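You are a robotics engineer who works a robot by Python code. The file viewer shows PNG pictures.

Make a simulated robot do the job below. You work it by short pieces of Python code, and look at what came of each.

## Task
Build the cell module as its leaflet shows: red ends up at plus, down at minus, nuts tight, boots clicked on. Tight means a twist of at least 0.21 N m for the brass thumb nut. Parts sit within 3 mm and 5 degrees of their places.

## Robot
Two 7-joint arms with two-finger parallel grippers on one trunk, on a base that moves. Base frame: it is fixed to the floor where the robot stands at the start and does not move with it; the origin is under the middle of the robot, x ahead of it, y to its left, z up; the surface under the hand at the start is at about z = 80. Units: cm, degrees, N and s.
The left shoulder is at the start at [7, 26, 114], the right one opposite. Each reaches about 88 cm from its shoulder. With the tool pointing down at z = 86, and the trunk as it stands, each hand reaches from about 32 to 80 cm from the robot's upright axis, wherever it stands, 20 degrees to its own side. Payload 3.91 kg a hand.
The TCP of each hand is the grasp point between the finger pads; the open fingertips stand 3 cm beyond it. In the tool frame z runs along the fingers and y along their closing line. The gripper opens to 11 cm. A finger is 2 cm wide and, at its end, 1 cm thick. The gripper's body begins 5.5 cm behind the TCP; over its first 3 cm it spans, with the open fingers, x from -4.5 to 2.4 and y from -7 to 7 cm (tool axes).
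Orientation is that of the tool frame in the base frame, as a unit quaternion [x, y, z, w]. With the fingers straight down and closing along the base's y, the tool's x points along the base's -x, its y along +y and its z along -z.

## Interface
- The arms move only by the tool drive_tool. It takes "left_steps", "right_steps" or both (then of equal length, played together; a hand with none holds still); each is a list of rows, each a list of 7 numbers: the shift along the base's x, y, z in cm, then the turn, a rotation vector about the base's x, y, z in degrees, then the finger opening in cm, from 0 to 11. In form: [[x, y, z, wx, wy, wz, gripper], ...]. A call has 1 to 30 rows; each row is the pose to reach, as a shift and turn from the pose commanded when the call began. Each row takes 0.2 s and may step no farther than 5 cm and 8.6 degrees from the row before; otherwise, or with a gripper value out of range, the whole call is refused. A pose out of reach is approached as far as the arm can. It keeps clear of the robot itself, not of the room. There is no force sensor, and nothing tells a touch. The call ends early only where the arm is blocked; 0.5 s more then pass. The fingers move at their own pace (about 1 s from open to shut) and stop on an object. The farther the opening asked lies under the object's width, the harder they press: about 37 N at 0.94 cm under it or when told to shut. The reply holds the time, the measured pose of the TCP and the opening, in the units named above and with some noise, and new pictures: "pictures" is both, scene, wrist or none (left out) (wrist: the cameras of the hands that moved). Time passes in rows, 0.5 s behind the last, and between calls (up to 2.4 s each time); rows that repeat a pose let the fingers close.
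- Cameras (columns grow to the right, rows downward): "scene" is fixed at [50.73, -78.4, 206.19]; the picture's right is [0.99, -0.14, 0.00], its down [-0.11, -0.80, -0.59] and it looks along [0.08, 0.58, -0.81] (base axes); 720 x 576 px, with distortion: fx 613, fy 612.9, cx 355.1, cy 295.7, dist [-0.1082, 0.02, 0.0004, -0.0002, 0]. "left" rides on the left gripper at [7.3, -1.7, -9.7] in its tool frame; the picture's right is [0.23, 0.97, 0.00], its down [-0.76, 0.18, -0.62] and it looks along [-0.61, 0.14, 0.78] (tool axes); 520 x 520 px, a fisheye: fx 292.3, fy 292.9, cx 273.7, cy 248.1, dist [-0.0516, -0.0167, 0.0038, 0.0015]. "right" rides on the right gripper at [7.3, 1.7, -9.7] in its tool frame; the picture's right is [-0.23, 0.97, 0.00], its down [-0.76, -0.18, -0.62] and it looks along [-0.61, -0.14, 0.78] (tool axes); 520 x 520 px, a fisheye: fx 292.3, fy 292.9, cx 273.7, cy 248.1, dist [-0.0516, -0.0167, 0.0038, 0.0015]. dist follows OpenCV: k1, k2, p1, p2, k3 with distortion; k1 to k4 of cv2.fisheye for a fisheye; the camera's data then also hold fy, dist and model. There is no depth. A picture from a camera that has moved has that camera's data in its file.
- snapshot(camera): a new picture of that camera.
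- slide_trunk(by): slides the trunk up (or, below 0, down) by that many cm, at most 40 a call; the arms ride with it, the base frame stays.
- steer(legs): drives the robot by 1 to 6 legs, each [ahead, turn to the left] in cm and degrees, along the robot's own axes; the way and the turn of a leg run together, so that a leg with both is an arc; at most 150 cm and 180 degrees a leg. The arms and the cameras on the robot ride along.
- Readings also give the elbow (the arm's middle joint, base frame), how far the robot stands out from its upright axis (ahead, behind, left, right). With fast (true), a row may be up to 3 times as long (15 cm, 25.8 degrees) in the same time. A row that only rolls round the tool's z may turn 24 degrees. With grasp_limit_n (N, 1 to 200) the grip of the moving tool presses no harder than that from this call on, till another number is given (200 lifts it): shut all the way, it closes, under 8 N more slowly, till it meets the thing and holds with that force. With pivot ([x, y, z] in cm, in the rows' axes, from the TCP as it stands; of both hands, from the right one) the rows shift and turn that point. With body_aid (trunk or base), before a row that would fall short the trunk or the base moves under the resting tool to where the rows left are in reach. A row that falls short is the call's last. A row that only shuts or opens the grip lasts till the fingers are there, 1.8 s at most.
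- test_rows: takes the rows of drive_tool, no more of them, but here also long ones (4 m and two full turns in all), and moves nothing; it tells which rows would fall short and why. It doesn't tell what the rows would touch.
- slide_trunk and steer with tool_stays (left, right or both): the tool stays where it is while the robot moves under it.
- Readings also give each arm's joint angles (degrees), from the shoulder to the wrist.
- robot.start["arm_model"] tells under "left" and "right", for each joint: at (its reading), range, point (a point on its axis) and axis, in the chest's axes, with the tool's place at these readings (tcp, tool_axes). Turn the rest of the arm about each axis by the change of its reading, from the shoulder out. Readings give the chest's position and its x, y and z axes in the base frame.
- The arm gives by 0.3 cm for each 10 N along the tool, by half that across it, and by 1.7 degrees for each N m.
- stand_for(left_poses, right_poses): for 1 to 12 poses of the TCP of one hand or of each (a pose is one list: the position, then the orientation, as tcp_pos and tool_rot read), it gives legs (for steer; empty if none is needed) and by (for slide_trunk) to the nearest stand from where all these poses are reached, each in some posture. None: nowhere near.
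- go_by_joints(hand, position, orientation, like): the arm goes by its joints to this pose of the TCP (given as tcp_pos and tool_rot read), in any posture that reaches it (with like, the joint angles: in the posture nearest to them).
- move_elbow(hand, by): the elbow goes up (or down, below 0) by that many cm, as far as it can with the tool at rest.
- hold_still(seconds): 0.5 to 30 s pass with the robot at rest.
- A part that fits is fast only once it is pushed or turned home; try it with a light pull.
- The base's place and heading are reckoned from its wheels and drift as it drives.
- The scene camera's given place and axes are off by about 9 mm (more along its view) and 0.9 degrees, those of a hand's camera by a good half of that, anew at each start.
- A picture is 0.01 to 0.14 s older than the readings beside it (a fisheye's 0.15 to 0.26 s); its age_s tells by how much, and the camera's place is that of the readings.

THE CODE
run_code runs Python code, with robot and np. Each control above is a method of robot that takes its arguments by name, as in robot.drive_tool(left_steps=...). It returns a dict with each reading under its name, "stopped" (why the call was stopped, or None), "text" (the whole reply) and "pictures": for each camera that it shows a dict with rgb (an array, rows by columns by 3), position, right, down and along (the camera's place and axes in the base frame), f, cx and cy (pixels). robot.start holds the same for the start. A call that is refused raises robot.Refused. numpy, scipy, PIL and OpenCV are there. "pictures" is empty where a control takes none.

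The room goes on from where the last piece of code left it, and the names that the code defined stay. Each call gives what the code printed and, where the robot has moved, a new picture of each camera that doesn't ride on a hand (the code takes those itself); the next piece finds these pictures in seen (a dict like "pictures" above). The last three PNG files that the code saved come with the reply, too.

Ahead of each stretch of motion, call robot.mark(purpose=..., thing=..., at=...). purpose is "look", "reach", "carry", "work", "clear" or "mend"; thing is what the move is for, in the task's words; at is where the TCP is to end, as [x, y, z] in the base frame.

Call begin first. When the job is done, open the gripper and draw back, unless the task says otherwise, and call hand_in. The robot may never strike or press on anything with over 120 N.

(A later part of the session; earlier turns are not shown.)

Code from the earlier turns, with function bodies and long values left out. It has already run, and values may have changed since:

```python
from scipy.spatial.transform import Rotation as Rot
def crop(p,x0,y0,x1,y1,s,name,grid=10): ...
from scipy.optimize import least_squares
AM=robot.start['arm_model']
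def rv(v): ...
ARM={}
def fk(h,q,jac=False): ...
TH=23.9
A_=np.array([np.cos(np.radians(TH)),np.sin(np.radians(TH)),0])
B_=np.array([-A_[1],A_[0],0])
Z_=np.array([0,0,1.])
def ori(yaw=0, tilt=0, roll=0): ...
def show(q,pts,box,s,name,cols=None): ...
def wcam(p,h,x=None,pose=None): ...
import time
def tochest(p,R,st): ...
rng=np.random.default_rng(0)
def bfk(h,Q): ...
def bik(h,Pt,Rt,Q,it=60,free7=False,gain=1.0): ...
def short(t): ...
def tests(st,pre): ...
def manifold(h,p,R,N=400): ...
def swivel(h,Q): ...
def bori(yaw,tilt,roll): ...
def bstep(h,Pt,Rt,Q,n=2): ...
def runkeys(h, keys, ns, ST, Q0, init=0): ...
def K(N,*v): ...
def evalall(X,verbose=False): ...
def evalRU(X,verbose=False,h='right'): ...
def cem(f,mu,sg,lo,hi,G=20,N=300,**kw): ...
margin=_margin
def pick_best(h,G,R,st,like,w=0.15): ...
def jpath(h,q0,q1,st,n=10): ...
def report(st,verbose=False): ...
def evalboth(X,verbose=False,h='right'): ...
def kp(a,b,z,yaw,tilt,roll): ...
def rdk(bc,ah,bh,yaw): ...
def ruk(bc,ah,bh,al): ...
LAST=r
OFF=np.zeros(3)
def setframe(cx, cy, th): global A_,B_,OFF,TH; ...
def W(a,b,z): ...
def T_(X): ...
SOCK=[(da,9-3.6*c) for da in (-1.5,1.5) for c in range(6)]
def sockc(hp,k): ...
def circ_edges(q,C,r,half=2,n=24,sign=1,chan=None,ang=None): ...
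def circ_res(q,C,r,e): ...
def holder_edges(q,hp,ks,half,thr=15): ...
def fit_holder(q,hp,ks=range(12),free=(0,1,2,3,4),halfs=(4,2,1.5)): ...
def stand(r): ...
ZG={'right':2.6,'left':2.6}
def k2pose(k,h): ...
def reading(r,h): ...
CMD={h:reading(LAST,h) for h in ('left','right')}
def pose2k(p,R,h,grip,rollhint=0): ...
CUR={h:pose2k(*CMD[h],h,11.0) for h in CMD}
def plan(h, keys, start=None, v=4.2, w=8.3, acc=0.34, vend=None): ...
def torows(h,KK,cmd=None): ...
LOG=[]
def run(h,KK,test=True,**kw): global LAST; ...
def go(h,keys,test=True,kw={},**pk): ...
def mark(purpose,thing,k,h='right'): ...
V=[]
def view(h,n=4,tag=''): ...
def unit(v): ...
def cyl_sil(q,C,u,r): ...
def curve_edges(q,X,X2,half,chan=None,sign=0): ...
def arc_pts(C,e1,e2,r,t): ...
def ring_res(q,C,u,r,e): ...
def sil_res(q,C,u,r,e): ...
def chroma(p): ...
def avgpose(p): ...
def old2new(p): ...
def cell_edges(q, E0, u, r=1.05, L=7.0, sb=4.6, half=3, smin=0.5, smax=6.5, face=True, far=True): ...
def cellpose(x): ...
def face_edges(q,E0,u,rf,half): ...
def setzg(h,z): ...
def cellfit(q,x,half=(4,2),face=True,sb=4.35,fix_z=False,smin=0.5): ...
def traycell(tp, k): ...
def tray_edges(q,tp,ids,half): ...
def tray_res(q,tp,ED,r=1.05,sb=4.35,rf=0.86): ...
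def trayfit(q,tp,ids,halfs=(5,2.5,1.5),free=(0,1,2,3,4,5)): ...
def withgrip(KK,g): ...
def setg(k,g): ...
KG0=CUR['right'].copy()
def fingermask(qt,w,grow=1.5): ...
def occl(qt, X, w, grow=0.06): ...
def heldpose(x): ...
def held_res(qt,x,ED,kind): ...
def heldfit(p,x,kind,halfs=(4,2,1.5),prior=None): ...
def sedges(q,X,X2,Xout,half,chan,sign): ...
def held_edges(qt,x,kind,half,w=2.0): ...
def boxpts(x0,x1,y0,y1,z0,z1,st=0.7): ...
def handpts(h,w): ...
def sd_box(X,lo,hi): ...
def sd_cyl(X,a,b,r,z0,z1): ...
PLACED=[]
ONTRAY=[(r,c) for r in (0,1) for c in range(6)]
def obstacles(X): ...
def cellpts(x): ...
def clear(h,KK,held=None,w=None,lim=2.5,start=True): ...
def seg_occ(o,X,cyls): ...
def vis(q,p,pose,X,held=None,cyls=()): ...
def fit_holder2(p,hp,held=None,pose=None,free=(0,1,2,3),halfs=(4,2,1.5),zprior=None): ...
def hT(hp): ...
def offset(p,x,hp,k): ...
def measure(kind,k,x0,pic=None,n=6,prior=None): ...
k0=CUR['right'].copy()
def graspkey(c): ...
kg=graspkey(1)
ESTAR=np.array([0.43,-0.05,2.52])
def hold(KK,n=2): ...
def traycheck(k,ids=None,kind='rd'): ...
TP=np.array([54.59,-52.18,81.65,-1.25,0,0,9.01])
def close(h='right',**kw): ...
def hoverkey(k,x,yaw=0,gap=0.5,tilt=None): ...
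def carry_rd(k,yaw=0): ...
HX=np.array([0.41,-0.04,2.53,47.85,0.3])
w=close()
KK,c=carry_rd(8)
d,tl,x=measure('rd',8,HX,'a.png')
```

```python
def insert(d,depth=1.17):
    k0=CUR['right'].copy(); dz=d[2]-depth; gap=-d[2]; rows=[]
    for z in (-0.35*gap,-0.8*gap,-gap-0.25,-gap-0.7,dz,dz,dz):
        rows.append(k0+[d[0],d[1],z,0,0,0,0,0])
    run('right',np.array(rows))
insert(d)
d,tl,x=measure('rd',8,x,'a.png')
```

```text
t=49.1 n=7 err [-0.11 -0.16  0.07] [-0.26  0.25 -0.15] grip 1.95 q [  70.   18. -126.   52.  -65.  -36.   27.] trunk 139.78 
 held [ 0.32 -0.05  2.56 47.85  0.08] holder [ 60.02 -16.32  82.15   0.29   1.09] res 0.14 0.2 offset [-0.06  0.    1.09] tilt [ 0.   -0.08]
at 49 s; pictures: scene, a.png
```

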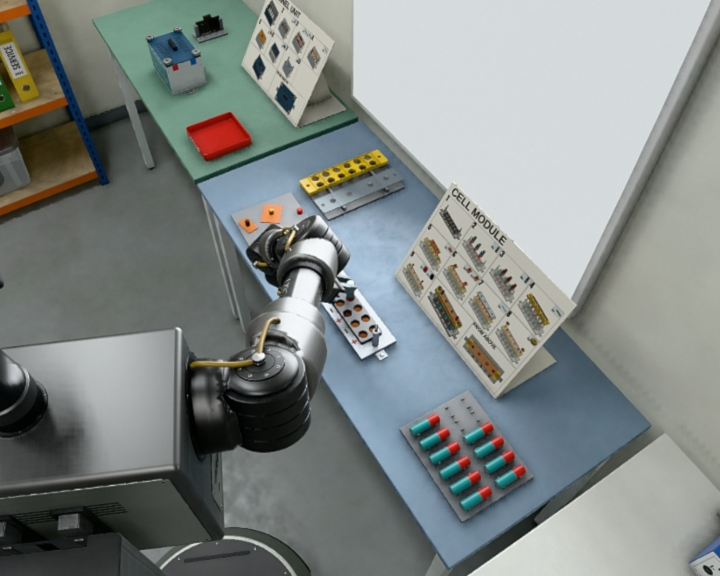

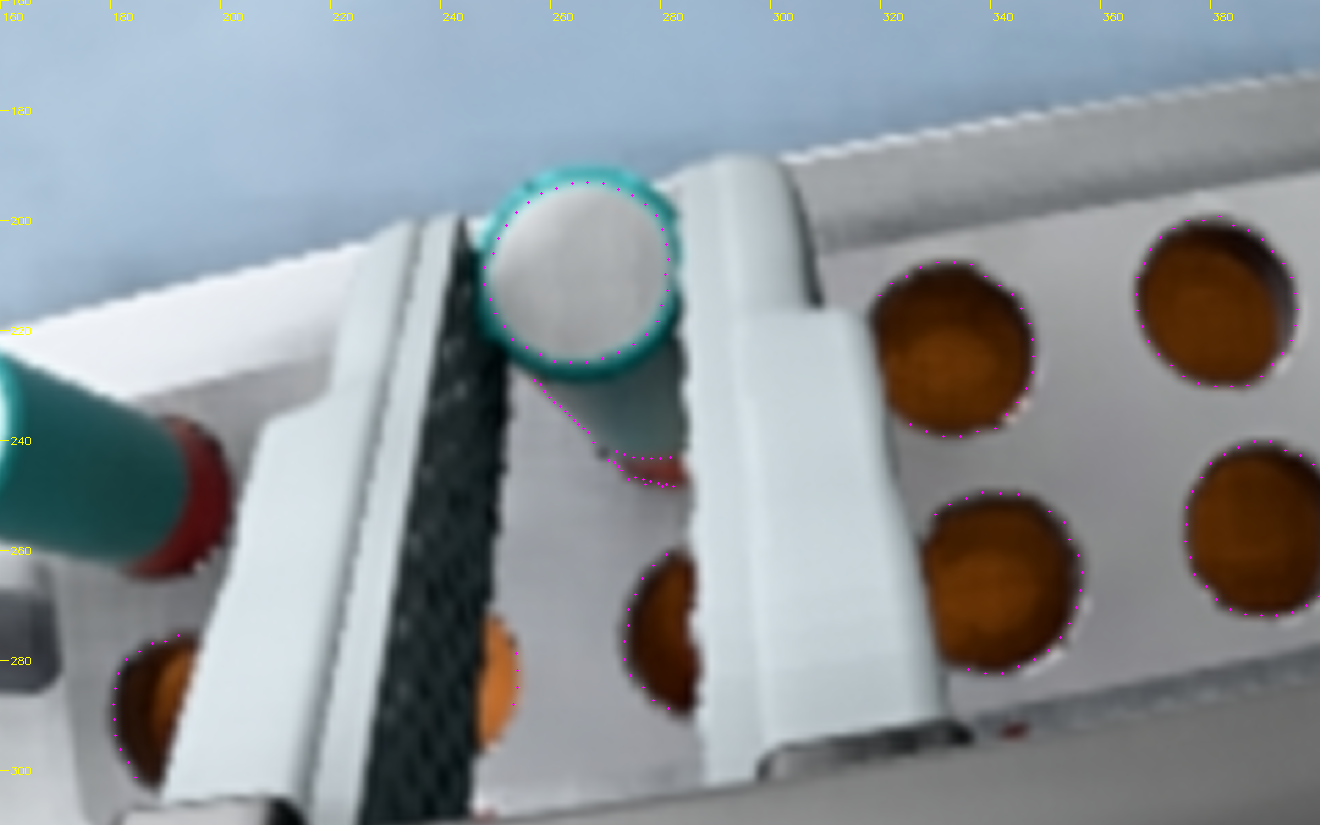

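```python
def back_rd(k,c,op=2.8,side=0):
    k0=setg(CUR['right'],op); PLACED.append(k); kg=graspkey(c); ONTRAY.remove((1,c))
    mark('clear','cell',k0); run('right',k0[None],test=False)
    mark('reach','cell',kg)
    KK=plan('right',[list(k0[:7]+[-0.5,side,6,0,0,0,0])+[0,(0.6,0.25)],(66,-36,96.5,5+k0[3]/2,33,-95,2.9),list(kg[:7]+[-0.8,0,5.5,0,0,0,0])+[0,(0.3,0.4)],kg]); KK=hold(KK,min(2,30-len(KK)))
    cl=clear('right',KK,w=2.9); print(len(KK),cl); run('right',KK)
    return traycheck((1,c))
def adjust(d):
    R=CMD['right'][1]; dn=(d[0]*A_+d[2]*Z_)@R[:,2]
    if abs(dn)>0.09 or abs(d[1])>0.15 or abs(d[2])>0.16:
        k=CUR['right']+[d[0],d[1],d[2],0,0,0,0,0]; run('right',np.array([k,k,k]),test=False); return True
    return False
def fetch_rd(k,yaw=0):
    w=close(); assert 1.85<w<2.1
    KK,c=carry_rd(k,yaw)
    assert min(v[0] for n,v in c.items() if n[1] not in ('table',))>0.3
    run('right',KK)
    return measure('rd',k,HX,'b.png')
d,tp=back_rd(8,2)
assert np.abs(d).max()<0.3
adjust(d)
d,tl,x=fetch_rd(10,10)
```

```text
t=49.9 n=1 err [0.04 0.01 0.1 ] [ 0.24  0.13 -0.17] grip 2.87 q [  70.   18. -126.   52.  -65.  -37.   27.] trunk 139.78 
28 {('finger', 'cells'): (0.35, 0.0), ('finger', 'traycells'): (0.55, 28.0), ('finger', 'table'): (0.91, 28.0)}
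Traceback (most recent call last):
  File "code57", line 20, in <module>
    d,tp=back_rd(8,2)
         ~~~~~~~^^^^^
  File "code57", line 7, in back_rd
    cl=clear('right',KK,w=2.9); print(len(KK),cl); run('right',KK)
                                                   ~~~^^^^^^^^^^^^
  File "code31", line 49, in run
    if 'every row' not in t: raise RuntimeError(t)
                             ^^^^^^^^^^^^^^^^^^^^^
RuntimeError: right hand would fall short: row 24, 25, 26, 27, 28 (row 24: joint 3, 7 at its end (1 is at the shoulder); short by 0.2 cm and 23.0 degrees; another posture of the arm reaches the last pose; with body_aid the robot looks for a place from which the rows are in reach)
at 50 s; pictures: scene
```

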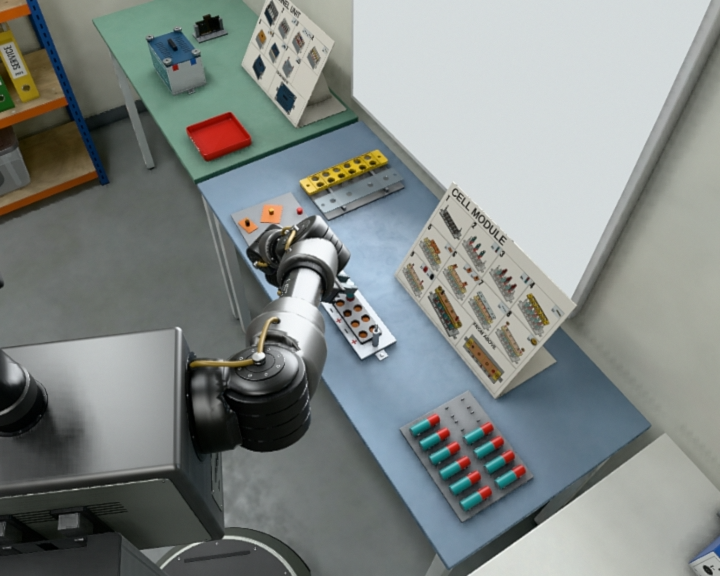

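```python
ST=(-3.35,-54.3,67.4,139.8); ST=stand(LAST); ST=(ST[0],ST[1],ST[2],139.8); print(ST)
def kk2t(KK,h,sub=2):
    KK=np.concatenate([np.linspace(a,b,sub+1)[1:] for a,b in zip(KK[:-1],KK[1:])]); o=[tochest(*k2pose(k,h),ST) for k in KK]; return o
def simq(h,KK,q,wt=np.ones(7),pull=0,qr=None,lam=0.3,lim=0.0):
    q=np.array(q,float); r=ARM[h]['rng']; Qs=[]; worst=0
    for p,R in kk2t(KK,h):
        for it in range(3):
            pp,RR,pts,J=fk(h,q,True); e=np.r_[p-pp,20*Rot.from_matrix(R@RR.T).as_rotvec()]; free=np.ones(7)
            for _ in range(3):
                Wt=wt*free; Jp=(J*Wt).T@np.linalg.inv((J*Wt)@J.T+lam*np.eye(6)); dq=np.degrees(Jp@e)
                if it==0 and (pull or lim):
                    g=pull*(qr-q)+lim*(np.exp(np.clip((r[:,0]-q)/10,-50,0))-np.exp(np.clip((q-r[:,1])/10,-50,0))); g=g*free; dq+=g-Jp@(J@g)
                bad=((q+dq<r[:,0]+0.3)|(q+dq>r[:,1]-0.3))&(free>0)
                if not bad.any(): break
                free[bad]=0
            q=np.clip(q+dq,r[:,0]+0.3,r[:,1]-0.3)
        worst=max(worst,np.linalg.norm(e)); Qs.append(q.copy())
    return np.array(Qs),worst
for i,l in enumerate(LOG): print(i,l[1][:6].round(1),np.round(l[5]))
def withstart(keys,s,**kw): return np.r_[np.array(s)[None],plan('right',keys,start=s,**kw)]
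g1=graspkey(1); k12=LOG[12][1]; k14=LOG[14][1]; kh=LOG[15][1]
DATA=[(withstart([(66,-36,97,5,33,-95,0),(61.55,-7.4,95.5,0,46,-180,0,0,(0.35,0.7)),(61.55,-7.4,89.6,0,48,-180,0)],LOG[7][1]),LOG[7][5],LOG[8][5]),
 (withstart([list(k12[:7]+[-0.7,-0.4,6,0,0,0,0])+[0,(0.6,0.25)],(66,-36,96,5,33,-95,2.9),list(g1[:7]+[-0.8,0,5.5,0,0,0,0])+[0,(0.3,0.4)],g1],k12),LOG[12][5],LOG[13][5]),
 (withstart([list(k14[:7]+[0,0.5,5.5,0,0,0,0])+[0,(0.6,0.2)],(66,-36,98,5,33,-95,0),list(kh[:7]+[0.3,0,7.5,0,-2,0,0])+[0,(0.4,0.55)],kh],k14),LOG[14][5],LOG[15][5]),
 (withstart([(66,-38,96,10,30,-5,2.9),LOG[1][1]],LOG[0][1]),LOG[0][5],LOG[1][5])]
for KK,qa,qb in DATA:
    Qs,e=simq('right',KK,qa); print(np.round(qb),Qs[-1].round(),round(e,2),margin('right',Qs).min(0).round())
```

```text
(np.float64(-3.297272650310936), np.float64(-54.21583894391607), np.float64(67.39935626901658), 139.8)
0 [ 64. -22. 100.  35.  12. -15.] [  94.   54. -122.   86.  -56.   -6.  139.]
1 [ 63.  -51.6  87.    0.   42.    0. ] [ 22.  75. -84. 110. -20. -72. 163.]
2 [ 63.7 -52.3  83.   -1.4  42.    0. ] [ 18.  71. -85. 102.  -8. -69. 156.]
3 [ 64.4 -52.3  81.6  -1.   42.    0. ] [ 19.  70. -87.  99.  -5. -68. 154.]
4 [ 64.4 -52.3  81.6  -1.   42.    0. ] [ 19.  70. -88.  98.  -4. -68. 153.]
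5 [ 64.4 -52.3  81.6  -1.   42.    0. ] [ 19.  70. -88.  98.  -4. -68. 153.]
6 [ 64.1 -52.3  81.7  -1.3  42.    0. ] [ 18.  70. -86.  99.  -6. -68. 155.]
7 [ 64.1 -52.   86.2  -1.3  42.    0. ] [ 16.  75. -78. 107. -18. -71. 161.]
8 [  61.6   -7.4   89.6    0.    48.  -180. ] [  68.    5. -126.   23.  -60.  -25.   11.]
9 [  61.4   -7.3   88.9    0.    48.  -180. ] [  66.    5. -122.   20.  -59.  -28.    7.]
10 [  61.4   -7.3   88.2    0.    48.  -180. ] [  63.    4. -114.   13.  -55.  -32.   -3.]
11 [  61.4   -7.3   87.4    0.    48.  -180. ] [  62.    4. -108.   12.  -52.  -36.   -8.]
12 [  61.4   -7.3   87.4    0.    48.  -180. ] [  62.    4. -108.   12.  -52.  -36.   -8.]
13 [ 64.1 -56.1  81.7  -1.3  42.    0. ] [  29.   71. -108.  100.    3.  -67.  158.]
14 [ 64.1 -56.1  81.7  -1.3  42.    0. ] [  29.   71. -108.  100.    3.  -67.  158.]
15 [  61.5  -14.5   89.2    0.    47.8 -180. ] [  72.   19. -125.   56.  -68.  -37.   29.]
16 [  61.6  -14.6   87.6    0.    47.8 -180. ] [  70.   18. -126.   52.  -65.  -36.   27.]
17 [  61.6  -14.6   87.6    0.    47.8 -180. ] [  70.   18. -126.   52.  -65.  -37.   27.]
[  68.    5. -126.   23.  -60.  -25.   11.] [  66.    8. -110.   23.  -58.  -38.   -0.] 0.0 [83. 31. 37. 21.  0. 44. 13.]
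[  29.   71. -108.  100.    3.  -67.  158.] [  29.   71. -107.  100.    3.  -67.  158.] 0.02 [95. 28. 34. 14.  3. 45. 14.]
[  72.   19. -125.   56.  -68.  -37.   29.] [  69.   21. -116.   54.  -69.  -43.   23.] 0.0 [94. 44. 31. 31.  0. 46. 14.]
[ 22.  75. -84. 110. -20. -72. 163.] [ 15.  75. -77. 110. -15. -73. 158.] 0.02 [76. 72. 23. 32. 22. 42.  0.]
at 50 s; pictures: none, as the robot has not moved
```

```python
def bposes(KK,h):
    R=bori(KK[:,3],KK[:,4],KK[:,5]); R=Rot.from_rotvec(np.radians(KK[:,7:8])*A_).as_matrix()@R
    return KK[:,0:1]*A_+KK[:,1:2]*B_+KK[:,2:3]*Z_+OFF-ZG[h]*R[:,:,2],R
def bpath(P,bl,n=7):
    pts=[P[0]]
    for i in range(1,len(P)-1):
        f0,f1=bl[i]; a=P[i]+(P[i-1]-P[i])*f0; b=P[i]+(P[i+1]-P[i])*f1
        l=pts[-1]; pts+=[l+(a-l)*s for s in np.linspace(0,1,4)[1:]]
        pts+=[(1-s)**2*a+2*s*(1-s)*P[i]+s*s*b for s in np.linspace(0,1,n+1)[1:]]
    l=pts[-1]; return pts+[l+(P[-1]-l)*s for s in np.linspace(0,1,4)[1:]]
def pad8(k): kk=np.zeros(8); kk[:min(8,len(k))]=list(k)[:8]; return kk
def optvia(h,k1,via0,k2,k3,sg,lo,hi,bl=((0.6,0.25),(0.5,0.5),(0.3,0.4)),qend=None,wq=0.05,G=6,N=160,extra=None,seed=0):
    q0=np.array(LAST[h+'_joint angles']); Rb_=rv([0,0,TH+ST[2]]).T; O=W(ST[0],ST[1],ST[3]); via0=pad8(via0); ix=[0,1,2,3,4,5,7]
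    def f(X,verbose=False):
        n=len(X); v=np.tile(via0,(n,1)); v[:,ix]=X; P=[np.tile(pad8(k),(n,1)) for k in (CUR[h],k1)]+[v]+[np.tile(pad8(k),(n,1)) for k in (k2,k3)]
        pts=bpath(P,[None]+list(bl))
        if extra is not None: pts.append(np.tile(pad8(extra),(n,1)))
        Q=np.tile(q0,(n,1)); M=[]; tr=0; cost=0; pR=None
        for j,k in enumerate(pts):
            p,R=bposes(k,h); Qn,e=bstep(h,(p-O)@Rb_.T,Rb_@R,Q,3); tr=tr+np.linalg.norm(Qn-Q,axis=1); Q=Qn
            if j>3: M.append(margin(h,Q).min(1)-20*np.maximum(e-0.3,0))
            if pR is not None: cost=cost+np.maximum(np.linalg.norm(p-pR[0],axis=1)/4.2,np.degrees(Rot.from_matrix(R@pR[1].transpose(0,2,1)).magnitude())/8.3)
            pR=(p,R)
        M=np.array(M); sc=-2*np.log(np.exp(-np.clip(M,-100,25)/2).sum(0))-0.01*tr-0.4*cost-3*np.maximum(cost-25.3,0)
        if qend is not None: sc=sc-wq*np.linalg.norm(Q-qend,axis=1)
        if verbose: print('  via',X[0].round(1),'margin',M.min().round(1),'rows',cost[0].round(1),'qend',Q[0].round(0))
        return sc
    b=cem(f,via0[ix],sg,np.array(lo),np.array(hi),G=G,N=N); f(b[1][None],True); v=via0.copy(); v[ix]=b[1]
    return plan(h,[list(pad8(k1))+[bl[0]],list(v)+[bl[1]],list(pad8(k2))+[bl[2]],k3])
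def path_back_rd(c,side=0):
    k0=CUR['right'].copy(); kg=graspkey(c)
    KK=optvia('right',k0+[-0.5,side,6,0,0,0,0,0],(66,-36,96,10,28,-95,2.9),kg+[-0.8,0,5.5,0,0,0,0,0],kg,[2,3,1,12,10,15,10],[58,-46,94.5,-30,0,-130,-30],[68.5,-28,100,45,55,-60,30],qend=np.array([15,70,-85,98,5,-66,148]))
    return hold(KK,min(2,30-len(KK)))
t=time.time(); KK=path_back_rd(2); print(time.time()-t,len(KK),clear('right',KK,w=2.9)); print(robot.test_rows(right_steps=torows('right',KK))['text'])
```

```text
via [ 68.5 -28.   94.6  36.3  11.7 -60.   13.7] margin 12.9 rows 25.2 qend [  32.   72. -120.  100.   14.  -65.  156.]
2.0901315212249756 30 {('finger', 'cells'): (0.35, 0.0), ('finger', 'traycells'): (0.55, 30.0), ('finger', 'table'): (0.91, 30.0)}
right hand would fall short: row 26, 27, 28, 29, 30 (row 26: joint 3, 7 at its end (1 is at the shoulder); short by 0.3 cm and 23.0 degrees; another posture of the arm reaches the last pose; with body_aid the robot looks for a place from which the rows are in reach)
at 50 s; pictures: scene
```

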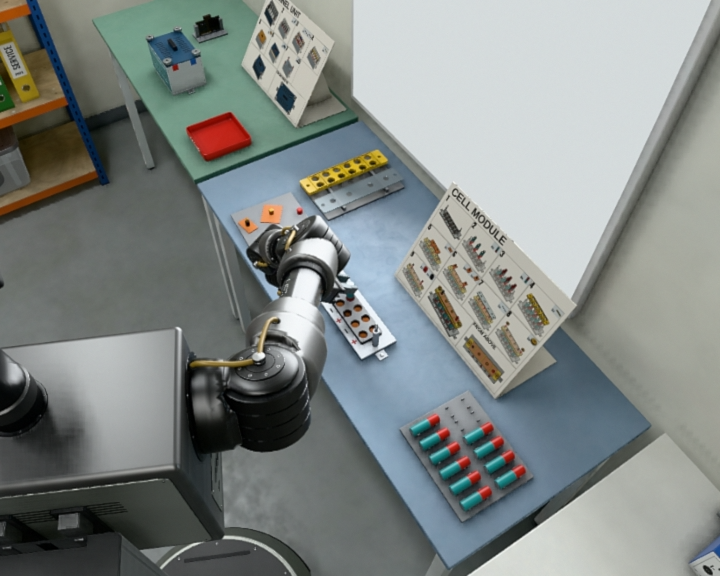

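```python
def showman2(k,h='right',step=12):
    Q=manifold(h,*tochest(*k2pose(pad8(k),h),ST),N=900); sw=swivel(h,Q); o=np.argsort(sw); last=-999
    for q,s in zip(Q[o],sw[o]):
        if s-last>step and -70<s<110: print('   %5.0f'%s,q.round(0)); last=s
for c in (2,5):
    for dz in (0,5): print(c,dz); showman2(graspkey(c)+[0,0,dz,0,0,0,0,0])
qr=np.array(AM['right']['at'])
def fres(x):
    return np.concatenate([simq('right',KK[::2] if len(KK)%2 else np.r_[KK[::2],KK[-1:]],qa,np.exp(np.r_[0,x[:6]]),x[6],qr,lim=x[7])[0][-1]-qb for KK,qa,qb in DATA]+[x[:6]*1.5])
t=time.time(); s=least_squares(fres,np.r_[np.zeros(6),0.001,0.1],diff_step=None,x_scale=np.r_[np.ones(6),0.01,1],max_nfev=10); print(s.x.round(3),s.fun.round(0),time.time()-t)
```

```text
2 0
     -70 [-40.  35.   3.  99.  23. -53.  72.]
     -57 [-41.  44.  -6.  99.  25. -55.  83.]
     -45 [-39.  52. -17.  99.  26. -57.  95.]
     -31 [-34.  61. -31.  99.  25. -60. 109.]
     -19 [-23.  68. -50.  99.  23. -62. 122.]
      -6 [ -2.  73. -77.  99.  20. -63. 136.]
       6 [  26.   73. -112.  100.   15.  -65.  152.]
      19 [  48.   68. -141.  100.    8.  -66.  170.]
2 5
     -69 [-45.  37.   9. 109.  20. -59.  73.]
     -57 [-47.  46.   1. 109.  22. -60.  83.]
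     -42 [-48.  56.  -9. 109.  23. -62.  97.]
     -29 [-45.  65. -20. 109.  23. -64. 110.]
     -17 [145. 106. 143. 109.  22. -65. 123.]
      -5 [ -5.  80. -74. 109.  19. -67. 137.]
       7 [  42.   79. -128.  109.   15.  -68.  152.]
5 0
     -68 [-56.  40.   6.  96.  20. -40.  86.]
     -55 [-56.  48.  -5.  95.  26. -42.  96.]
     -43 [-55.  56. -16.  95.  30. -44. 105.]
     -30 [-50.  64. -31.  95.  34. -47. 114.]
     -18 [-37.  70. -53.  94.  38. -51. 124.]
      -6 [165. 106.  96.  94.  40. -54. 135.]
       6 [  14.   74. -121.   94.   40.  -58.  146.]
5 5
     -70 [-63.  39.  15. 105.  16. -44.  86.]
     -57 [-66.  48.   6. 105.  23. -45.  94.]
     -34 [-66.  64. -13. 105.  34. -49. 110.]
     -21 [-58.  73. -31. 104.  40. -52. 119.]
      -8 [-33.  80. -65. 104.  44. -55. 128.]
       4 [  18.   80. -126.  103.   48.  -59.  137.]
[-0.122  0.711  0.23   0.094 -0.602 -0.507  0.003 -0.028] [-1. -1.  1. -3.  1.  0. -2.  0. -0. -0. -0. -0.  0.  1. -0. -1. -1. -1.  1.  1. -0. -1. -0.  1.  0.  2. -1. -2. -0.  1.  0.  0. -1. -1.] 11.69711685180664
at 50 s; pictures: none, as the robot has not moved
```

```python
WT=np.exp(np.r_[0,s.x[:6]]); PULL=s.x[6]; print(WT,PULL)
def bstep2(h,Pt,Rt,Q,n,pull):
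    qr=ARM[h]['q0']
    for i in range(n):
        p,R,pts,J=bfk(h,Q)
        e=np.concatenate([Pt-p,20*Rot.from_matrix(Rt@R.transpose(0,2,1)).as_rotvec()],1); nn=np.linalg.norm(e,axis=1)
        e*=np.minimum(1,8/(nn+1e-9))[:,None]; JW=J*WT
        Jp=JW.transpose(0,2,1)@np.linalg.inv(JW@J.transpose(0,2,1)+0.2*np.eye(6)); dq=np.degrees((Jp@e[...,None])[...,0])
        if i==0: g=pull[:,None]*(qr-Q); dq+=g-(Jp@(J@g[...,None]))[...,0]
        Q=Q+dq
    return Q,nn
def optvia(h,k1,via0,k2,k3,sg,lo,hi,bl=((0.6,0.25),(0.5,0.5),(0.3,0.4)),qend=None,wq=0.05,G=8,N=200,extra=None,maxrows=25.3,pen=None):
    q0=np.array(LAST[h+'_joint angles']); Rb_=rv([0,0,TH+ST[2]]).T; O=W(ST[0],ST[1],ST[3]); via0=pad8(via0); ix=[0,1,2,3,4,5,7]
    def f(X,verbose=False):
        n=len(X); v=np.tile(via0,(n,1)); v[:,ix]=X; P=[np.tile(pad8(k),(n,1)) for k in (CUR[h],k1)]+[v]+[np.tile(pad8(k),(n,1)) for k in (k2,k3)]
        pts=bpath(P,[None]+list(bl))
        if extra is not None: pts.append(np.tile(pad8(extra),(n,1)))
        Q=np.tile(q0,(n,1)); M=[]; tr=0; cost=0; pR=None; pn=0; QQ=[]
        for j,k in enumerate(pts):
            p,R=bposes(k,h); c=np.zeros(n)
            if pR is not None: c=np.maximum(np.linalg.norm(p-pR[0],axis=1)/4.2,np.degrees(Rot.from_matrix(R@pR[1].transpose(0,2,1)).magnitude())/8.3)
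            cost=cost+c; pR=(p,R)
            Qn,e=bstep2(h,(p-O)@Rb_.T,Rb_@R,Q,3,2*PULL*c); tr=tr+np.linalg.norm(Qn-Q,axis=1); Q=Qn; QQ.append(Q[0])
            if j>5: M.append(margin(h,Q).min(1)-20*np.maximum(e-0.3,0))
            if pen is not None: pn=np.maximum(pn,pen(p,R))
        M=np.array(M); sc=-2*np.log(np.exp(-np.clip(M,-100,25)/2).sum(0))-0.01*tr-0.4*cost-3*np.maximum(cost-maxrows,0)-20*pn
        if qend is not None: sc=sc-wq*np.linalg.norm(Q-qend,axis=1)
        if verbose: print('  via',X[0].round(1),'margins',margin(h,np.array(QQ)).min(0).round(0),'rows',cost[0].round(1),'qend',Q[0].round(0))
        return sc
    b=cem(f,via0[ix],sg,np.array(lo),np.array(hi),G=G,N=N); f(b[1][None],True); v=via0.copy(); v[ix]=b[1]
    return plan(h,[list(pad8(k1))+[bl[0]],list(v)+[bl[1]],list(pad8(k2))+[bl[2]],k3])
def path_back_rd(c,side=0):
    k0=CUR['right'].copy(); kg=graspkey(c)
    KK=optvia('right',k0+[-0.5,side,6,0,0,0,0,0],(64,-36,96,10,28,-95,2.9),kg+[-0.8,0,5,0,0,0,0,0],kg,[4,5,2,20,15,20,15],[52,-50,94.5,-50,-10,-130,-40],[68.5,-25,102,60,65,-50,40],qend=np.array([-5,70,-70,98,20,-62,132]),wq=0.1)
    return hold(KK,min(2,30-len(KK)))
for i in range(2):
    KK=path_back_rd(2); print(len(KK),clear('right',KK,w=2.9)); print(short(robot.test_rows(right_steps=torows('right',KK))['text']))
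```

```text
[1.         0.88486115 2.03615074 1.25855155 1.09891836 0.54758672 0.60233792] 0.003361826319871289
  via [ 68.5 -25.   94.5  41.9   5.6 -50.    4.9] margins [92. 40. 21. 33. 13. 48. 20.] rows 25.3 qend [  26.   73. -112.  100.   15.  -65.  152.]
30 {('finger', 'cells'): (0.35, 0.0), ('finger', 'traycells'): (0.55, 30.0), ('finger', 'table'): (0.91, 30.0)}
row 26, 27, 28, 29, 30 (row 26: joint 3, 7 at its end ; short by 0.3 cm and 20.0 degrees; another posture of the arm reaches the last pose
  via [ 68.5 -25.   94.5  41.7   3.9 -50.    2.5] margins [91. 40. 21. 33. 13. 48. 20.] rows 25.3 qend [  25.   73. -111.  100.   15.  -65.  152.]
30 {('finger', 'cells'): (0.35, 0.0), ('finger', 'traycells'): (0.55, 30.0), ('finger', 'table'): (0.91, 30.0)}
row 26, 27, 28, 29, 30 (row 26: joint 3, 7 at its end ; short by 0.3 cm and 23.0 degrees; another posture of the arm reaches the last pose
at 50 s; pictures: scene
```

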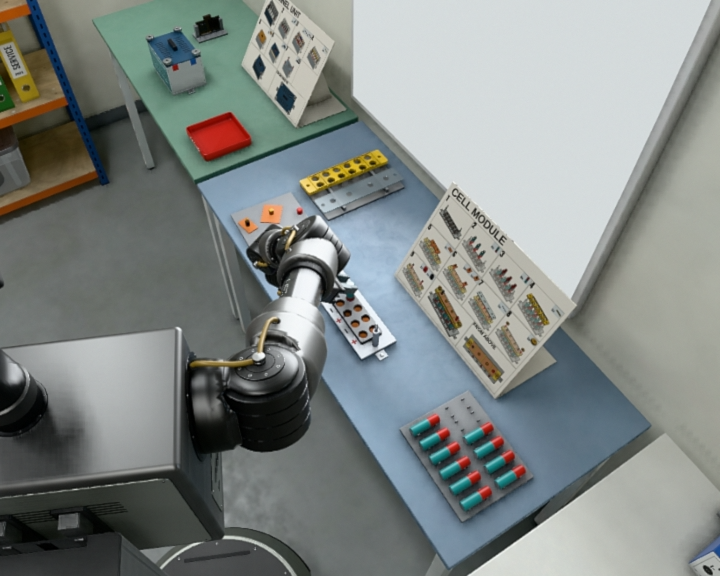

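```python
def T(KK,h='right'):
    try: return short(robot.test_rows(**{h+'_steps':torows(h,np.array([pad8(k) for k in KK]))})['text'])
    except robot.Refused as e: return 'REF '+str(e)
print(KK[20:].round(1))
for n in (22,24,25,26): print(n,T(KK[:n]))
kg=graspkey(2); k0=CUR['right']
up=k0+[-0.5,0,6,0,0,0,0,0]
for via in [(66,-36,96,5,33,-95,2.9),(60,-36,95,0,45,-95,2.9),(56,-36,95,0,50,-95,2.9),(68,-30,95,40,10,-60,2.9),(68,-30,95,40,40,-60,2.9)]:
    for pre in (kg+[-0.8,0,5,0,0,0,0,0],kg+[0,0,3,0,0,0,0,0]):
        print(via,T([up,via,pre,kg]))
```

```text
[[ 65.3 -45.9  89.8  15.9  26.8 -20.    2.9   1. ]
 [ 64.9 -48.9  89.2  12.3  30.  -15.8   2.9   0.8]
 [ 64.4 -51.8  88.5   8.6  33.2 -11.6   2.9   0.6]
 [ 64.  -54.8  87.7   5.   36.4  -7.3   2.9   0.4]
 [ 63.6 -57.8  86.6   1.3  39.7  -3.    2.9   0.2]
 [ 63.5 -59.9  84.5  -1.3  42.    0.    2.9   0. ]
 [ 63.9 -59.9  82.4  -1.3  42.    0.    2.9   0. ]
 [ 64.  -59.9  81.7  -1.3  42.    0.    2.9   0. ]
 [ 64.  -59.9  81.7  -1.3  42.    0.    2.9   0. ]
 [ 64.  -59.9  81.7  -1.3  42.    0.    2.9   0. ]]
22 every row is in reach
24 every row is in reach
25 every row is in reach
26 row 26 (row 26: joint 3, 7 at its end ; short by 0.3 cm and 23.0 degrees; another posture of the arm reaches the last pose
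(66, -36, 96, 5, 33, -95, 2.9) row 3, 4 (row 3: joint 3, 7 at its end ; short by 1.8 cm and 17.0 degrees; another posture of the arm reaches the last pose
(66, -36, 96, 5, 33, -95, 2.9) row 3, 4 (row 3: joint 3, 7 at its end ; short by 1.5 cm and 14.0 degrees; another posture of the arm reaches the last pose
(60, -36, 95, 0, 45, -95, 2.9) row 3, 4 (row 3: joint 3, 7 at its end ; short by 2.1 cm and 20.0 degrees; another posture of the arm reaches the last pose
(60, -36, 95, 0, 45, -95, 2.9) row 3, 4 (row 3: joint 3, 7 at its end ; short by 1.8 cm and 18.0 degrees; another posture of the arm reaches the last pose
(56, -36, 95, 0, 50, -95, 2.9) row 2, 3, 4 (row 2: joint 3, 5 at its end ; short by 6.0 cm and 23.0 degrees; another posture of the arm reaches the last pose
(56, -36, 95, 0, 50, -95, 2.9) row 2, 3, 4 (row 2: joint 3, 5 at its end ; short by 6.0 cm and 23.0 degrees; another posture of the arm reaches the last pose
(68, -30, 95, 40, 10, -60, 2.9) row 3, 4 (row 3: joint 3, 7 at its end ; short by 1.5 cm and 11.0 degrees; another posture of the arm reaches the last pose
(68, -30, 95, 40, 10, -60, 2.9) row 3, 4 (row 3: joint 3, 7 at its end ; short by 1.4 cm and 11.0 degrees; another posture of the arm reaches the last pose
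(68, -30, 95, 40, 40, -60, 2.9) row 3, 4 (row 3: joint 3, 7 at its end ; short by 1.8 cm and 14.0 degrees; another posture of the arm reaches the last pose
(68, -30, 95, 40, 40, -60, 2.9) row 3, 4 (row 3: joint 3, 7 at its end ; short by 1.5 cm and 11.0 degrees; another posture of the arm reaches the last pose
at 50 s; pictures: scene
```

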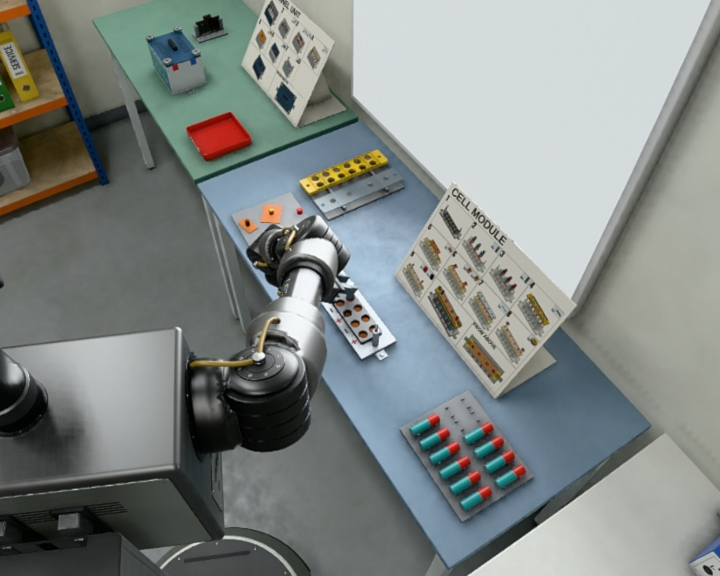

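```python
Qs,e=simq('right',np.r_[CUR['right'][None],KK],LAST['right_joint angles'],WT,PULL,ARM['right']['q0'])
for n in (10,16,20,23,25):
    print(n,Qs[2*n-1].round(0))
    for dr in (10,20,40,80,120):
        k=KK[n-1]+[0,0,0,0,0,dr,0,0]; t=T(np.r_[KK[:n],k[None]])
        if 'every' not in t: print('   ',dr,t[:100]); break
```

```text
10 [ 73.  55. -99.  82. -55. -26.  58.]
16 [ 59.  69. -86.  90. -54. -23.  97.]
20 [ 47.  80. -91. 105. -35. -38. 126.]
    40 row 21 (row 21: joint 3, 7 at its end ; short by 0.2 cm and 17.0 degrees; another posture of the arm
23 [  38.   83. -103.  111.  -11.  -55.  140.]
    20 row 24 (row 24: joint 3, 7 at its end ; short by 0.2 cm and 29.0 degrees; another posture of the arm
25 [  32.   80. -112.  110.   11.  -65.  145.]
    10 row 26 (row 26: joint 3, 7 at its end ; short by 0.2 cm and 23.0 degrees; another posture of the arm
at 50 s; pictures: scene
```

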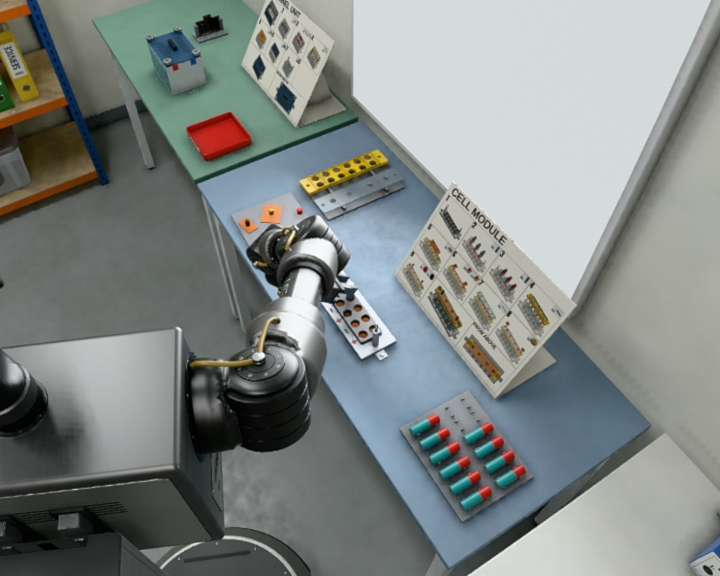

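```python
def solve_like(h,k,like,w=0.3):
    p,Rr=tochest(*k2pose(pad8(k),h),ST); N=200
    Q=np.array(like,float)+rng.normal(0,1,(N,7))*np.array([12,6,20,6,15,8,15])
    Q,m=bik(h,np.tile(p,(N,1)),np.tile(Rr,(N,1,1)),Q,25,False,gain=0.0)
    i=np.argmax(np.minimum(m,15)-w*np.linalg.norm(Q-like,axis=1)); return Q[i]
def jclear(h,q0,q1,w,held=None,n=24,lim=4):
    Rb_=rv([0,0,TH+ST[2]]); P=handpts(h,w); best={}; Gs=[]
    if held is not None: P['held']=held
    for i in range(n+1):
        p,R,_=fk(h,q0+(q1-q0)*i/n); R=Rb_@R; p=Rb_@p+W(ST[0],ST[1],ST[3]); Gs.append(T_(p+ZG[h]*R[:,2]))
        for nm,pts in P.items():
            for m,d in obstacles(T_(p+pts@R.T)).items():
                if d.min()<best.get((nm,m),(lim,))[0]: best[nm,m]=(round(float(d.min()),1),i)
    return best,np.array(Gs)
k0=CUR['right'].copy(); kg=graspkey(2)
for dz in (7,10):
  up=k0+[1,-1,dz,0,-8,0,0,0]; q0=simq('right',np.array([k0,(k0+up)/2,up]),LAST['right_joint angles'],WT,PULL,ARM['right']['q0'])[0][-1]
  for like in ([-23,72,-50,105,23,-64,122],[0,76,-78,105,20,-66,136]):
    for dz2 in (6,9):
        q1=solve_like('right',kg+[-0.5,0,dz2,0,0,0,0,0],np.array(like,float)); b,Gs=jclear('right',q0,q1,2.9); print(q0.round(),q1.round(),b); print('   ',' '.join(str(g.round().astype(int)) for g in Gs[::3]))
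```

```text
[  80.   28. -121.   69.  -70.  -33.   27.] [-27.  78. -50. 112.  23. -67. 128.] {('finger', 'cells'): (1.6, 2), ('finger', 'holder'): (0.1, 4), ('finger', 'table'): (-2.5, 6), ('body', 'table'): (0.0, 12), ('cam', 'table'): (2.3, 13), ('body', 'traycells'): (1.1, 15), ('finger', 'traycells'): (-1.0, 20)}
    [ 63 -16  95] [ 57 -21  84] [ 52 -26  78] [ 50 -32  74] [ 50 -39  73] [ 53 -45  74] [ 56 -51  78] [ 60 -56  82] [ 63 -60  88]
[  80.   28. -121.   69.  -70.  -33.   27.] [-27.  84. -50. 117.  20. -69. 134.] {('finger', 'cells'): (1.9, 2), ('finger', 'holder'): (-0.1, 4), ('finger', 'table'): (-2.5, 6), ('body', 'table'): (0.6, 11), ('body', 'post'): (3.7, 7), ('cam', 'table'): (3.3, 12), ('finger', 'traycells'): (-1.0, 19), ('body', 'traycells'): (2.2, 15)}
    [ 63 -16  95] [ 57 -21  84] [ 53 -28  78] [ 51 -34  75] [ 51 -41  74] [ 54 -47  76] [ 57 -53  80] [ 61 -58  85] [ 63 -60  91]
[  80.   28. -121.   69.  -70.  -33.   27.] [ -1.  81. -79. 112.  21. -68. 137.] {('finger', 'cells'): (1.0, 2), ('finger', 'holder'): (-1.1, 6), ('finger', 'table'): (-2.5, 8), ('finger', 'post'): (2.1, 7), ('body', 'table'): (0.0, 12), ('body', 'post'): (1.1, 8), ('cam', 'table'): (3.0, 15), ('body', 'traycells'): (2.4, 17), ('finger', 'traycells'): (-1.0, 20)}
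    [ 63 -16  95] [ 59 -20  86] [ 56 -26  80] [ 55 -31  77] [ 55 -38  76] [ 56 -44  76] [ 58 -50  79] [ 61 -55  83] [ 63 -60  88]
[  80.   28. -121.   69.  -70.  -33.   27.] [ -1.  85. -79. 117.  19. -69. 138.] {('finger', 'cells'): (1.2, 2), ('finger', 'holder'): (-1.1, 6), ('finger', 'table'): (-2.5, 8), ('finger', 'post'): (1.3, 7), ('body', 'post'): (0.9, 8), ('body', 'table'): (1.1, 12), ('finger', 'traycells'): (-1.0, 18), ('body', 'traycells'): (3.7, 16)}
    [ 63 -16  95] [ 59 -21  86] [ 57 -26  80] [ 55 -32  77] [ 55 -39  77] [ 56 -45  78] [ 58 -51  81] [ 61 -56  85] [ 63 -60  91]
[  83.   30. -119.   73.  -75.  -33.   28.] [-27.  78. -50. 112.  23. -67. 128.] {('finger', 'cells'): (2.7, 2), ('finger', 'holder'): (1.2, 5), ('finger', 'table'): (-2.5, 7), ('body', 'table'): (1.1, 14), ('cam', 'table'): (3.4, 14), ('body', 'traycells'): (2.0, 16), ('finger', 'traycells'): (-1.0, 20)}
    [ 63 -16  98] [ 57 -20  87] [ 52 -25  80] [ 50 -31  76] [ 50 -37  75] [ 53 -44  75] [ 56 -50  78] [ 60 -56  82] [ 63 -60  88]
[  83.   30. -119.   73.  -75.  -33.   28.] [-27.  84. -50. 117.  20. -69. 134.] {('finger', 'cells'): (2.7, 2), ('finger', 'holder'): (0.8, 5), ('finger', 'table'): (-2.5, 8), ('body', 'table'): (1.9, 13), ('body', 'post'): (3.7, 8), ('body', 'traycells'): (3.1, 15), ('finger', 'traycells'): (-1.0, 19)}
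    [ 63 -16  98] [ 57 -21  87] [ 53 -27  80] [ 51 -33  77] [ 52 -40  76] [ 54 -46  77] [ 57 -52  80] [ 61 -57  85] [ 63 -60  91]
[  83.   30. -119.   73.  -75.  -33.   28.] [ -2.  81. -79. 112.  21. -68. 137.] {('finger', 'cells'): (2.4, 3), ('finger', 'holder'): (-0.8, 7), ('finger', 'table'): (-2.5, 9), ('finger', 'post'): (1.8, 8), ('body', 'post'): (1.5, 8), ('body', 'table'): (1.2, 13), ('cam', 'table'): (3.9, 15), ('finger', 'traycells'): (-1.0, 19), ('body', 'traycells'): (3.2, 17)}
    [ 63 -16  98] [ 59 -20  89] [ 57 -25  82] [ 55 -30  79] [ 55 -36  77] [ 56 -43  77] [ 58 -49  79] [ 61 -55  83] [ 63 -60  88]
[  83.   30. -119.   73.  -75.  -33.   28.] [ -1.  85. -79. 117.  19. -69. 138.] {('finger', 'cells'): (2.7, 3), ('finger', 'holder'): (-0.5, 7), ('finger', 'post'): (1.4, 8), ('finger', 'table'): (-2.5, 10), ('body', 'post'): (1.1, 8), ('body', 'table'): (2.4, 13), ('finger', 'traycells'): (-0.9, 18)}
    [ 63 -16  98] [ 59 -20  89] [ 57 -26  83] [ 55 -31  79] [ 55 -37  78] [ 56 -44  79] [ 58 -50  81] [ 61 -55  86] [ 63 -60  91]
at 50 s; pictures: none, as the robot has not moved
```

```python
def spare(KK,steps=(0,6,12,20,30)):
    best=-1
    for dr in steps:
        k=KK[-1]+[0,0,0,0,0,dr,0,0]
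        if 'every' in T(np.r_[KK[:29],k[None]]): best=dr
        else: break
    return best
k0=CUR['right'].copy(); kg=graspkey(2); res_=[]; t=time.time()
while time.time()-t<70:
    v=[rng.uniform(56,68.5),rng.uniform(-55,-25),rng.uniform(94.5,100),rng.uniform(-20,60),rng.uniform(-10,60),rng.uniform(-130,-50),2.9,rng.uniform(-30,30)]
    KK=plan('right',[list(k0+[-0.5,0,6,0,0,0,0,0])+[(0.6,0.25)],v+[0.5],list(kg+[-0.8,0,4.5,0,0,0,0,0])+[(0.3,0.4)],kg])
    if len(KK)>29: continue
    res_.append((spare(KK),len(KK),np.round(v)))
print(len(res_),[sum(r[0]==s for r in res_) for s in (-1,0,6,12,20,30)])
for r in sorted(res_,key=lambda r:-r[0])[:12]: print(r)
```

```text
61 [61, 0, 0, 0, 0, 0]
(-1, 26, array([  62.,  -32.,   95.,  -19.,   59., -117.,    3.,   24.]))
(-1, 28, array([  61.,  -43.,  100.,   36.,   43., -108.,    3.,   24.]))
(-1, 27, array([ 61., -54.,  99.,   7.,  12., -58.,   3.,   9.]))
(-1, 26, array([ 59., -31.,  98.,  42.,  37., -59.,   3., -30.]))
(-1, 26, array([ 67., -46.,  95.,  25.,  47., -58.,   3.,  -8.]))
(-1, 28, array([  64.,  -27.,  100.,  -18.,   -1., -101.,    3.,   25.]))
(-1, 28, array([  66.,  -47.,  100.,   28.,   35., -119.,    3.,   17.]))
(-1, 27, array([ 59., -53.,  98.,  41.,  58., -60.,   3.,  -2.]))
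(-1, 27, array([ 57., -43.,  96.,  28.,  56., -72.,   3.,  14.]))
(-1, 26, array([ 66., -38.,  96.,  24.,  46., -72.,   3., -11.]))
(-1, 28, array([ 65., -49., 100.,  49.,  38., -51.,   3.,  21.]))
(-1, 28, array([  61.,  -35.,   98.,   -4.,    6., -101.,    3.,  -28.]))
at 50 s; pictures: scene
```

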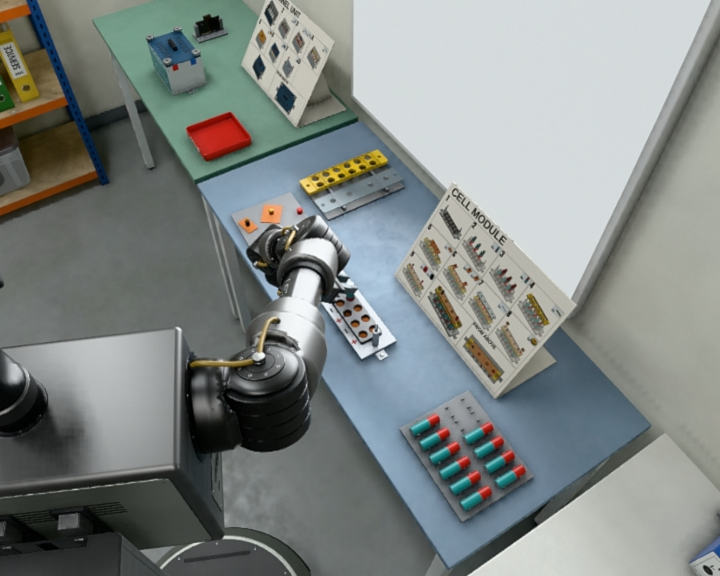

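```python
for c in (2,3,4,5):
    for al in (42,34,48):
        kg=graspkey(c); kg[4]=al
        KK=plan('right',[list(k0+[-0.5,0,6,0,0,0,0,0])+[(0.6,0.25)],[68,-30,95,35,10,-65,2.9,5,0.5],list(kg+[-0.8,0,4.5,0,0,0,0,0])+[(0.3,0.4)],kg],v=4.8,w=8.5)
        print(c,al,len(KK),T(KK[-30:] if len(KK)>30 else KK)[:110],spare(KK) if len(KK)<30 else '')
```

```text
2 42 27 row 25, 26, 27 (row 25: joint 3, 7 at its end ; short by 0.3 cm and 23.0 degrees; another posture of the arm r -1
2 34 27 row 25, 26, 27 (row 25: joint 3, 7 at its end ; short by 0.4 cm and 24.0 degrees; another posture of the arm r -1
2 48 27 row 25, 26 (row 25: joint 3, 7 at its end ; short by 0.3 cm and 14.0 degrees; another posture of the arm reach -1
3 42 27 row 25, 26, 27 (row 25: joint 3, 7 at its end ; short by 0.4 cm and 37.0 degrees; another posture of the arm r -1
3 34 27 row 25, 26, 27 (row 25: joint 3, 7 at its end ; short by 0.4 cm and 35.0 degrees; another posture of the arm r -1
3 48 27 row 25, 26, 27 (row 25: joint 3, 7 at its end ; short by 0.4 cm and 37.0 degrees; another posture of the arm r -1
4 42 27 row 25, 26, 27 (row 25: joint 3, 7 at its end ; short by 0.4 cm and 43.0 degrees; another posture of the arm r -1
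4 34 27 row 25, 26, 27 (row 25: joint 3, 7 at its end ; short by 0.4 cm and 40.0 degrees; another posture of the arm r -1
4 48 27 row 25, 26, 27 (row 25: joint 3, 7 at its end ; short by 0.4 cm and 45.0 degrees; another posture of the arm r -1
5 42 27 row 25, 26, 27 (row 25: joint 3, 7 at its end ; short by 0.4 cm and 44.0 degrees; another posture of the arm r -1
5 34 27 row 25, 26, 27 (row 25: joint 3, 7 at its end ; short by 0.4 cm and 42.0 degrees; another posture of the arm r -1
5 48 27 row 25, 26, 27 (row 25: joint 3, 7 at its end ; short by 0.4 cm and 47.0 degrees; another posture of the arm r -1
at 50 s; pictures: scene
```

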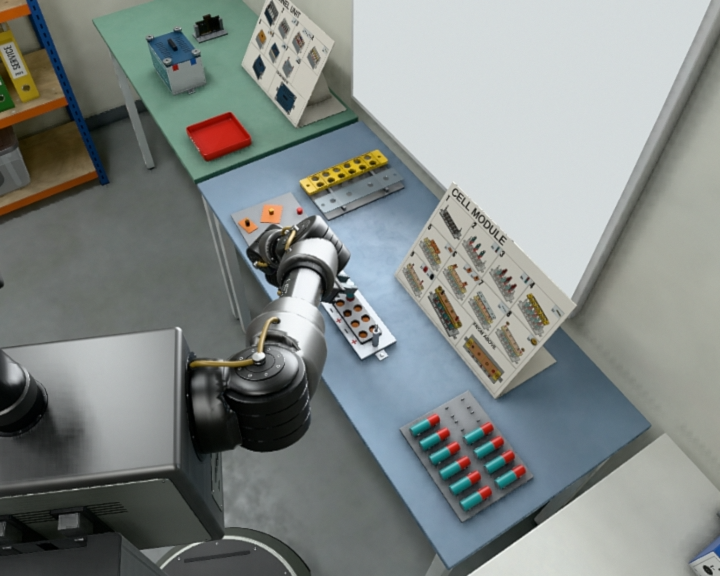

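```python
def showman3(k,h='right',step=10):
    Q=manifold(h,*tochest(*k2pose(pad8(k),h),ST),N=1200); sw=swivel(h,Q); o=np.argsort(sw); last=-999; El=bfk(h,Q)[2][:,3]
    for q,s,e in zip(Q[o],sw[o],El[o]):
        if s-last>step and -70<s<110: print('   %5.0f'%s,q.round(0),'elbow z',(e[2]+ST[3]).round(1)); last=s
print(LAST['right_elbow'],swivel('right',np.array([LAST['right_joint angles']])))
showman3(CUR['right']); print('col4'); showman3(hoverkey(10,HX,10)-[0,0,1.6,0,0,0,0,0]); print('col4 near yaw 30'); showman3(hoverkey(4,HX,30)-[0,0,1.6,0,0,0,0,0]); print('mid'); showman3([66,-38,93,20,20,-50,0])
```

```text
[53.71, -7.35, 125.54] [54.49084653]
     -69 [  31.   13.  -38.   53.   60.  -67. -142.] elbow z 109.0
     -59 [  32.   17.  -45.   56.   55.  -73. -131.] elbow z 109.5
     -49 [  32.   21.  -51.   59.   45.  -78. -119.] elbow z 110.3
     -39 [  34.   25.  -55.   63.   29.  -82. -100.] elbow z 111.4
     -29 [ 37.  29. -57.  66.   0. -84. -73.] elbow z 113.2
     -18 [ 42.  29. -60.  63. -30. -82. -44.] elbow z 115.3
      -7 [ 47.  29. -66.  59. -47. -77. -26.] elbow z 117.3
       3 [ 52.  27. -74.  55. -56. -72. -13.] elbow z 118.8
      14 [ 56.  26. -84.  53. -61. -66.  -3.] elbow z 120.4
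      24 [ 60.  24. -94.  52. -64. -59.   5.] elbow z 121.8
      35 [  64.   22. -104.   51.  -65.  -52.   13.] elbow z 123.1
      45 [  67.   20. -115.   51.  -66.  -44.   20.] elbow z 124.2
      55 [  70.   17. -126.   51.  -65.  -36.   27.] elbow z 125.3
      66 [  72.   14. -138.   52.  -62.  -28.   34.] elbow z 126.4
col4
     -70 [  15.   19.  -29.   79.   64.  -63. -158.] elbow z 105.4
     -59 [  16.   24.  -38.   79.   62.  -68. -148.] elbow z 106.7
     -49 [  18.   29.  -46.   80.   56.  -73. -136.] elbow z 108.2
     -39 [  21.   35.  -53.   82.   45.  -78. -119.] elbow z 110.1
     -29 [ 24.  40. -58.  85.  24. -81. -95.] elbow z 112.5
     -19 [ 30.  43. -61.  86. -12. -81. -61.] elbow z 115.1
      -9 [ 38.  43. -67.  83. -39. -79. -32.] elbow z 117.3
       1 [ 46.  42. -78.  81. -53. -75. -13.] elbow z 119.3
      12 [ 53.  41. -89.  79. -60. -70.   0.] elbow z 121.3
      22 [  60.   38. -102.   79.  -63.  -65.   11.] elbow z 123.3
      33 [  66.   35. -115.   79.  -64.  -58.   21.] elbow z 125.4
      44 [  71.   31. -127.   79.  -62.  -52.   29.] elbow z 127.2
      55 [  75.   27. -138.   79.  -60.  -47.   36.] elbow z 128.7
col4 near yaw 30
     -69 [   2.   21.  -19.   93.   38.  -57. -156.] elbow z 104.4
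     -59 [   4.   28.  -28.   93.   38.  -60. -145.] elbow z 106.1
     -48 [   7.   34.  -37.   93.   35.  -63. -134.] elbow z 108.1
     -38 [  12.   40.  -47.   94.   31.  -65. -121.] elbow z 110.4
     -27 [  18.   45.  -58.   94.   25.  -68. -106.] elbow z 113.2
     -17 [ 26.  49. -69.  95.  16. -69. -90.] elbow z 115.9
      -7 [ 35.  51. -81.  95.   5. -70. -73.] elbow z 118.7
       3 [ 45.  51. -93.  95.  -7. -70. -55.] elbow z 121.4
      13 [  55.   50. -106.   95.  -17.  -69.  -38.] elbow z 123.9
      24 [  64.   46. -118.   94.  -26.  -67.  -23.] elbow z 126.0
      34 [  70.   42. -128.   94.  -32.  -65.   -9.] elbow z 127.9
      44 [  75.   37. -139.   93.  -36.  -63.    4.] elbow z 129.4
mid
     -39 [  5.  55.  -2.  97. -83. -50.  88.] elbow z 118.3
     -29 [  7.  61. -13.  98. -76. -46.  92.] elbow z 121.5
     -18 [ 13.  67. -27.  99. -69. -41.  96.] elbow z 125.0
      -7 [ 28.  73. -52. 100. -61. -37. 101.] elbow z 128.9
       3 [ 52.  75. -84. 101. -53. -33. 106.] elbow z 132.4
      13 [  78.   74. -117.  102.  -46.  -30.  111.] elbow z 135.6
      24 [  95.   68. -144.  103.  -37.  -27.  116.] elbow z 138.8
      95 [ 97.  20. 147. 104.  24. -24. 152.] elbow z 141.2
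     106 [ 92.  13. 138. 103.  33. -26. 158.] elbow z 138.5
at 50 s; pictures: none, as the robot has not moved
```

```python
r=robot.move_elbow(hand='right',by=-9); LAST=r; print(r['stopped'],r['time_s'],r['right_elbow'],r['right_joint angles'],T_(reading(r,'right')[0])-T_(CMD['right'][0]))
k0=CUR['right'].copy(); kg=graspkey(2)
for via in ([68,-30,95,35,10,-65,2.9,5,0.5],[66,-36,96,20,25,-85,2.9,0,0.5],[66,-36,96,35,35,-75,2.9,0,0.5],[66,-36,96,5,33,-95,2.9,0,0.5]):
    KK=plan('right',[list(k0+[-0.5,0,6,0,0,0,0,0])+[(0.6,0.25)],via,list(kg+[-0.8,0,4.5,0,0,0,0,0])+[(0.3,0.4)],kg],v=4.6,w=8.5)
    Qs,e=simq('right',np.r_[CUR['right'][None],KK],LAST['right_joint angles'],WT,PULL,ARM['right']['q0'])
    print(len(KK),T(KK[:30])[:110],spare(KK) if len(KK)<30 else '',Qs[-1].round(),margin('right',Qs).min(0).round())
```

```text
None 51.9 [61.1, -15.15, 116.75] [46.0, 29.1, -64.3, 60.1, -44.6, -78.5, -28.9] [-0.0171627  -0.01769673  0.09317831]
27 row 25, 26, 27 (row 25: joint 3, 7 at its end ; short by 0.3 cm and 23.0 degrees; another posture of the arm r -1 [-24.   2.  42. 100.   8. -47.  27.] [ 41.  24.  76.  33.   0.  17. 144.]
26 row 24, 25, 26 (row 24: joint 3, 7 at its end ; short by 0.3 cm and 23.0 degrees; another posture of the arm r -1 [-28.   6.  36. 100.  11. -47.  34.] [ 36.  28.  85.  30.  16.  24. 138.]
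26 row 24, 25, 26 (row 24: joint 3, 7 at its end ; short by 0.3 cm and 23.0 degrees; another posture of the arm r -1 [-27.   5.  37. 100.  11. -47.  32.] [ 36.  27.  85.  30.  26.  26. 140.]
25 row 23, 24, 25 (row 23: joint 3, 7 at its end ; short by 0.3 cm and 23.0 degrees; another posture of the arm r -1 [-37.  22.  16.  99.  19. -50.  56.] [ 27.  45.  85.  30.  24.  20. 116.]
at 52 s; pictures: scene
```

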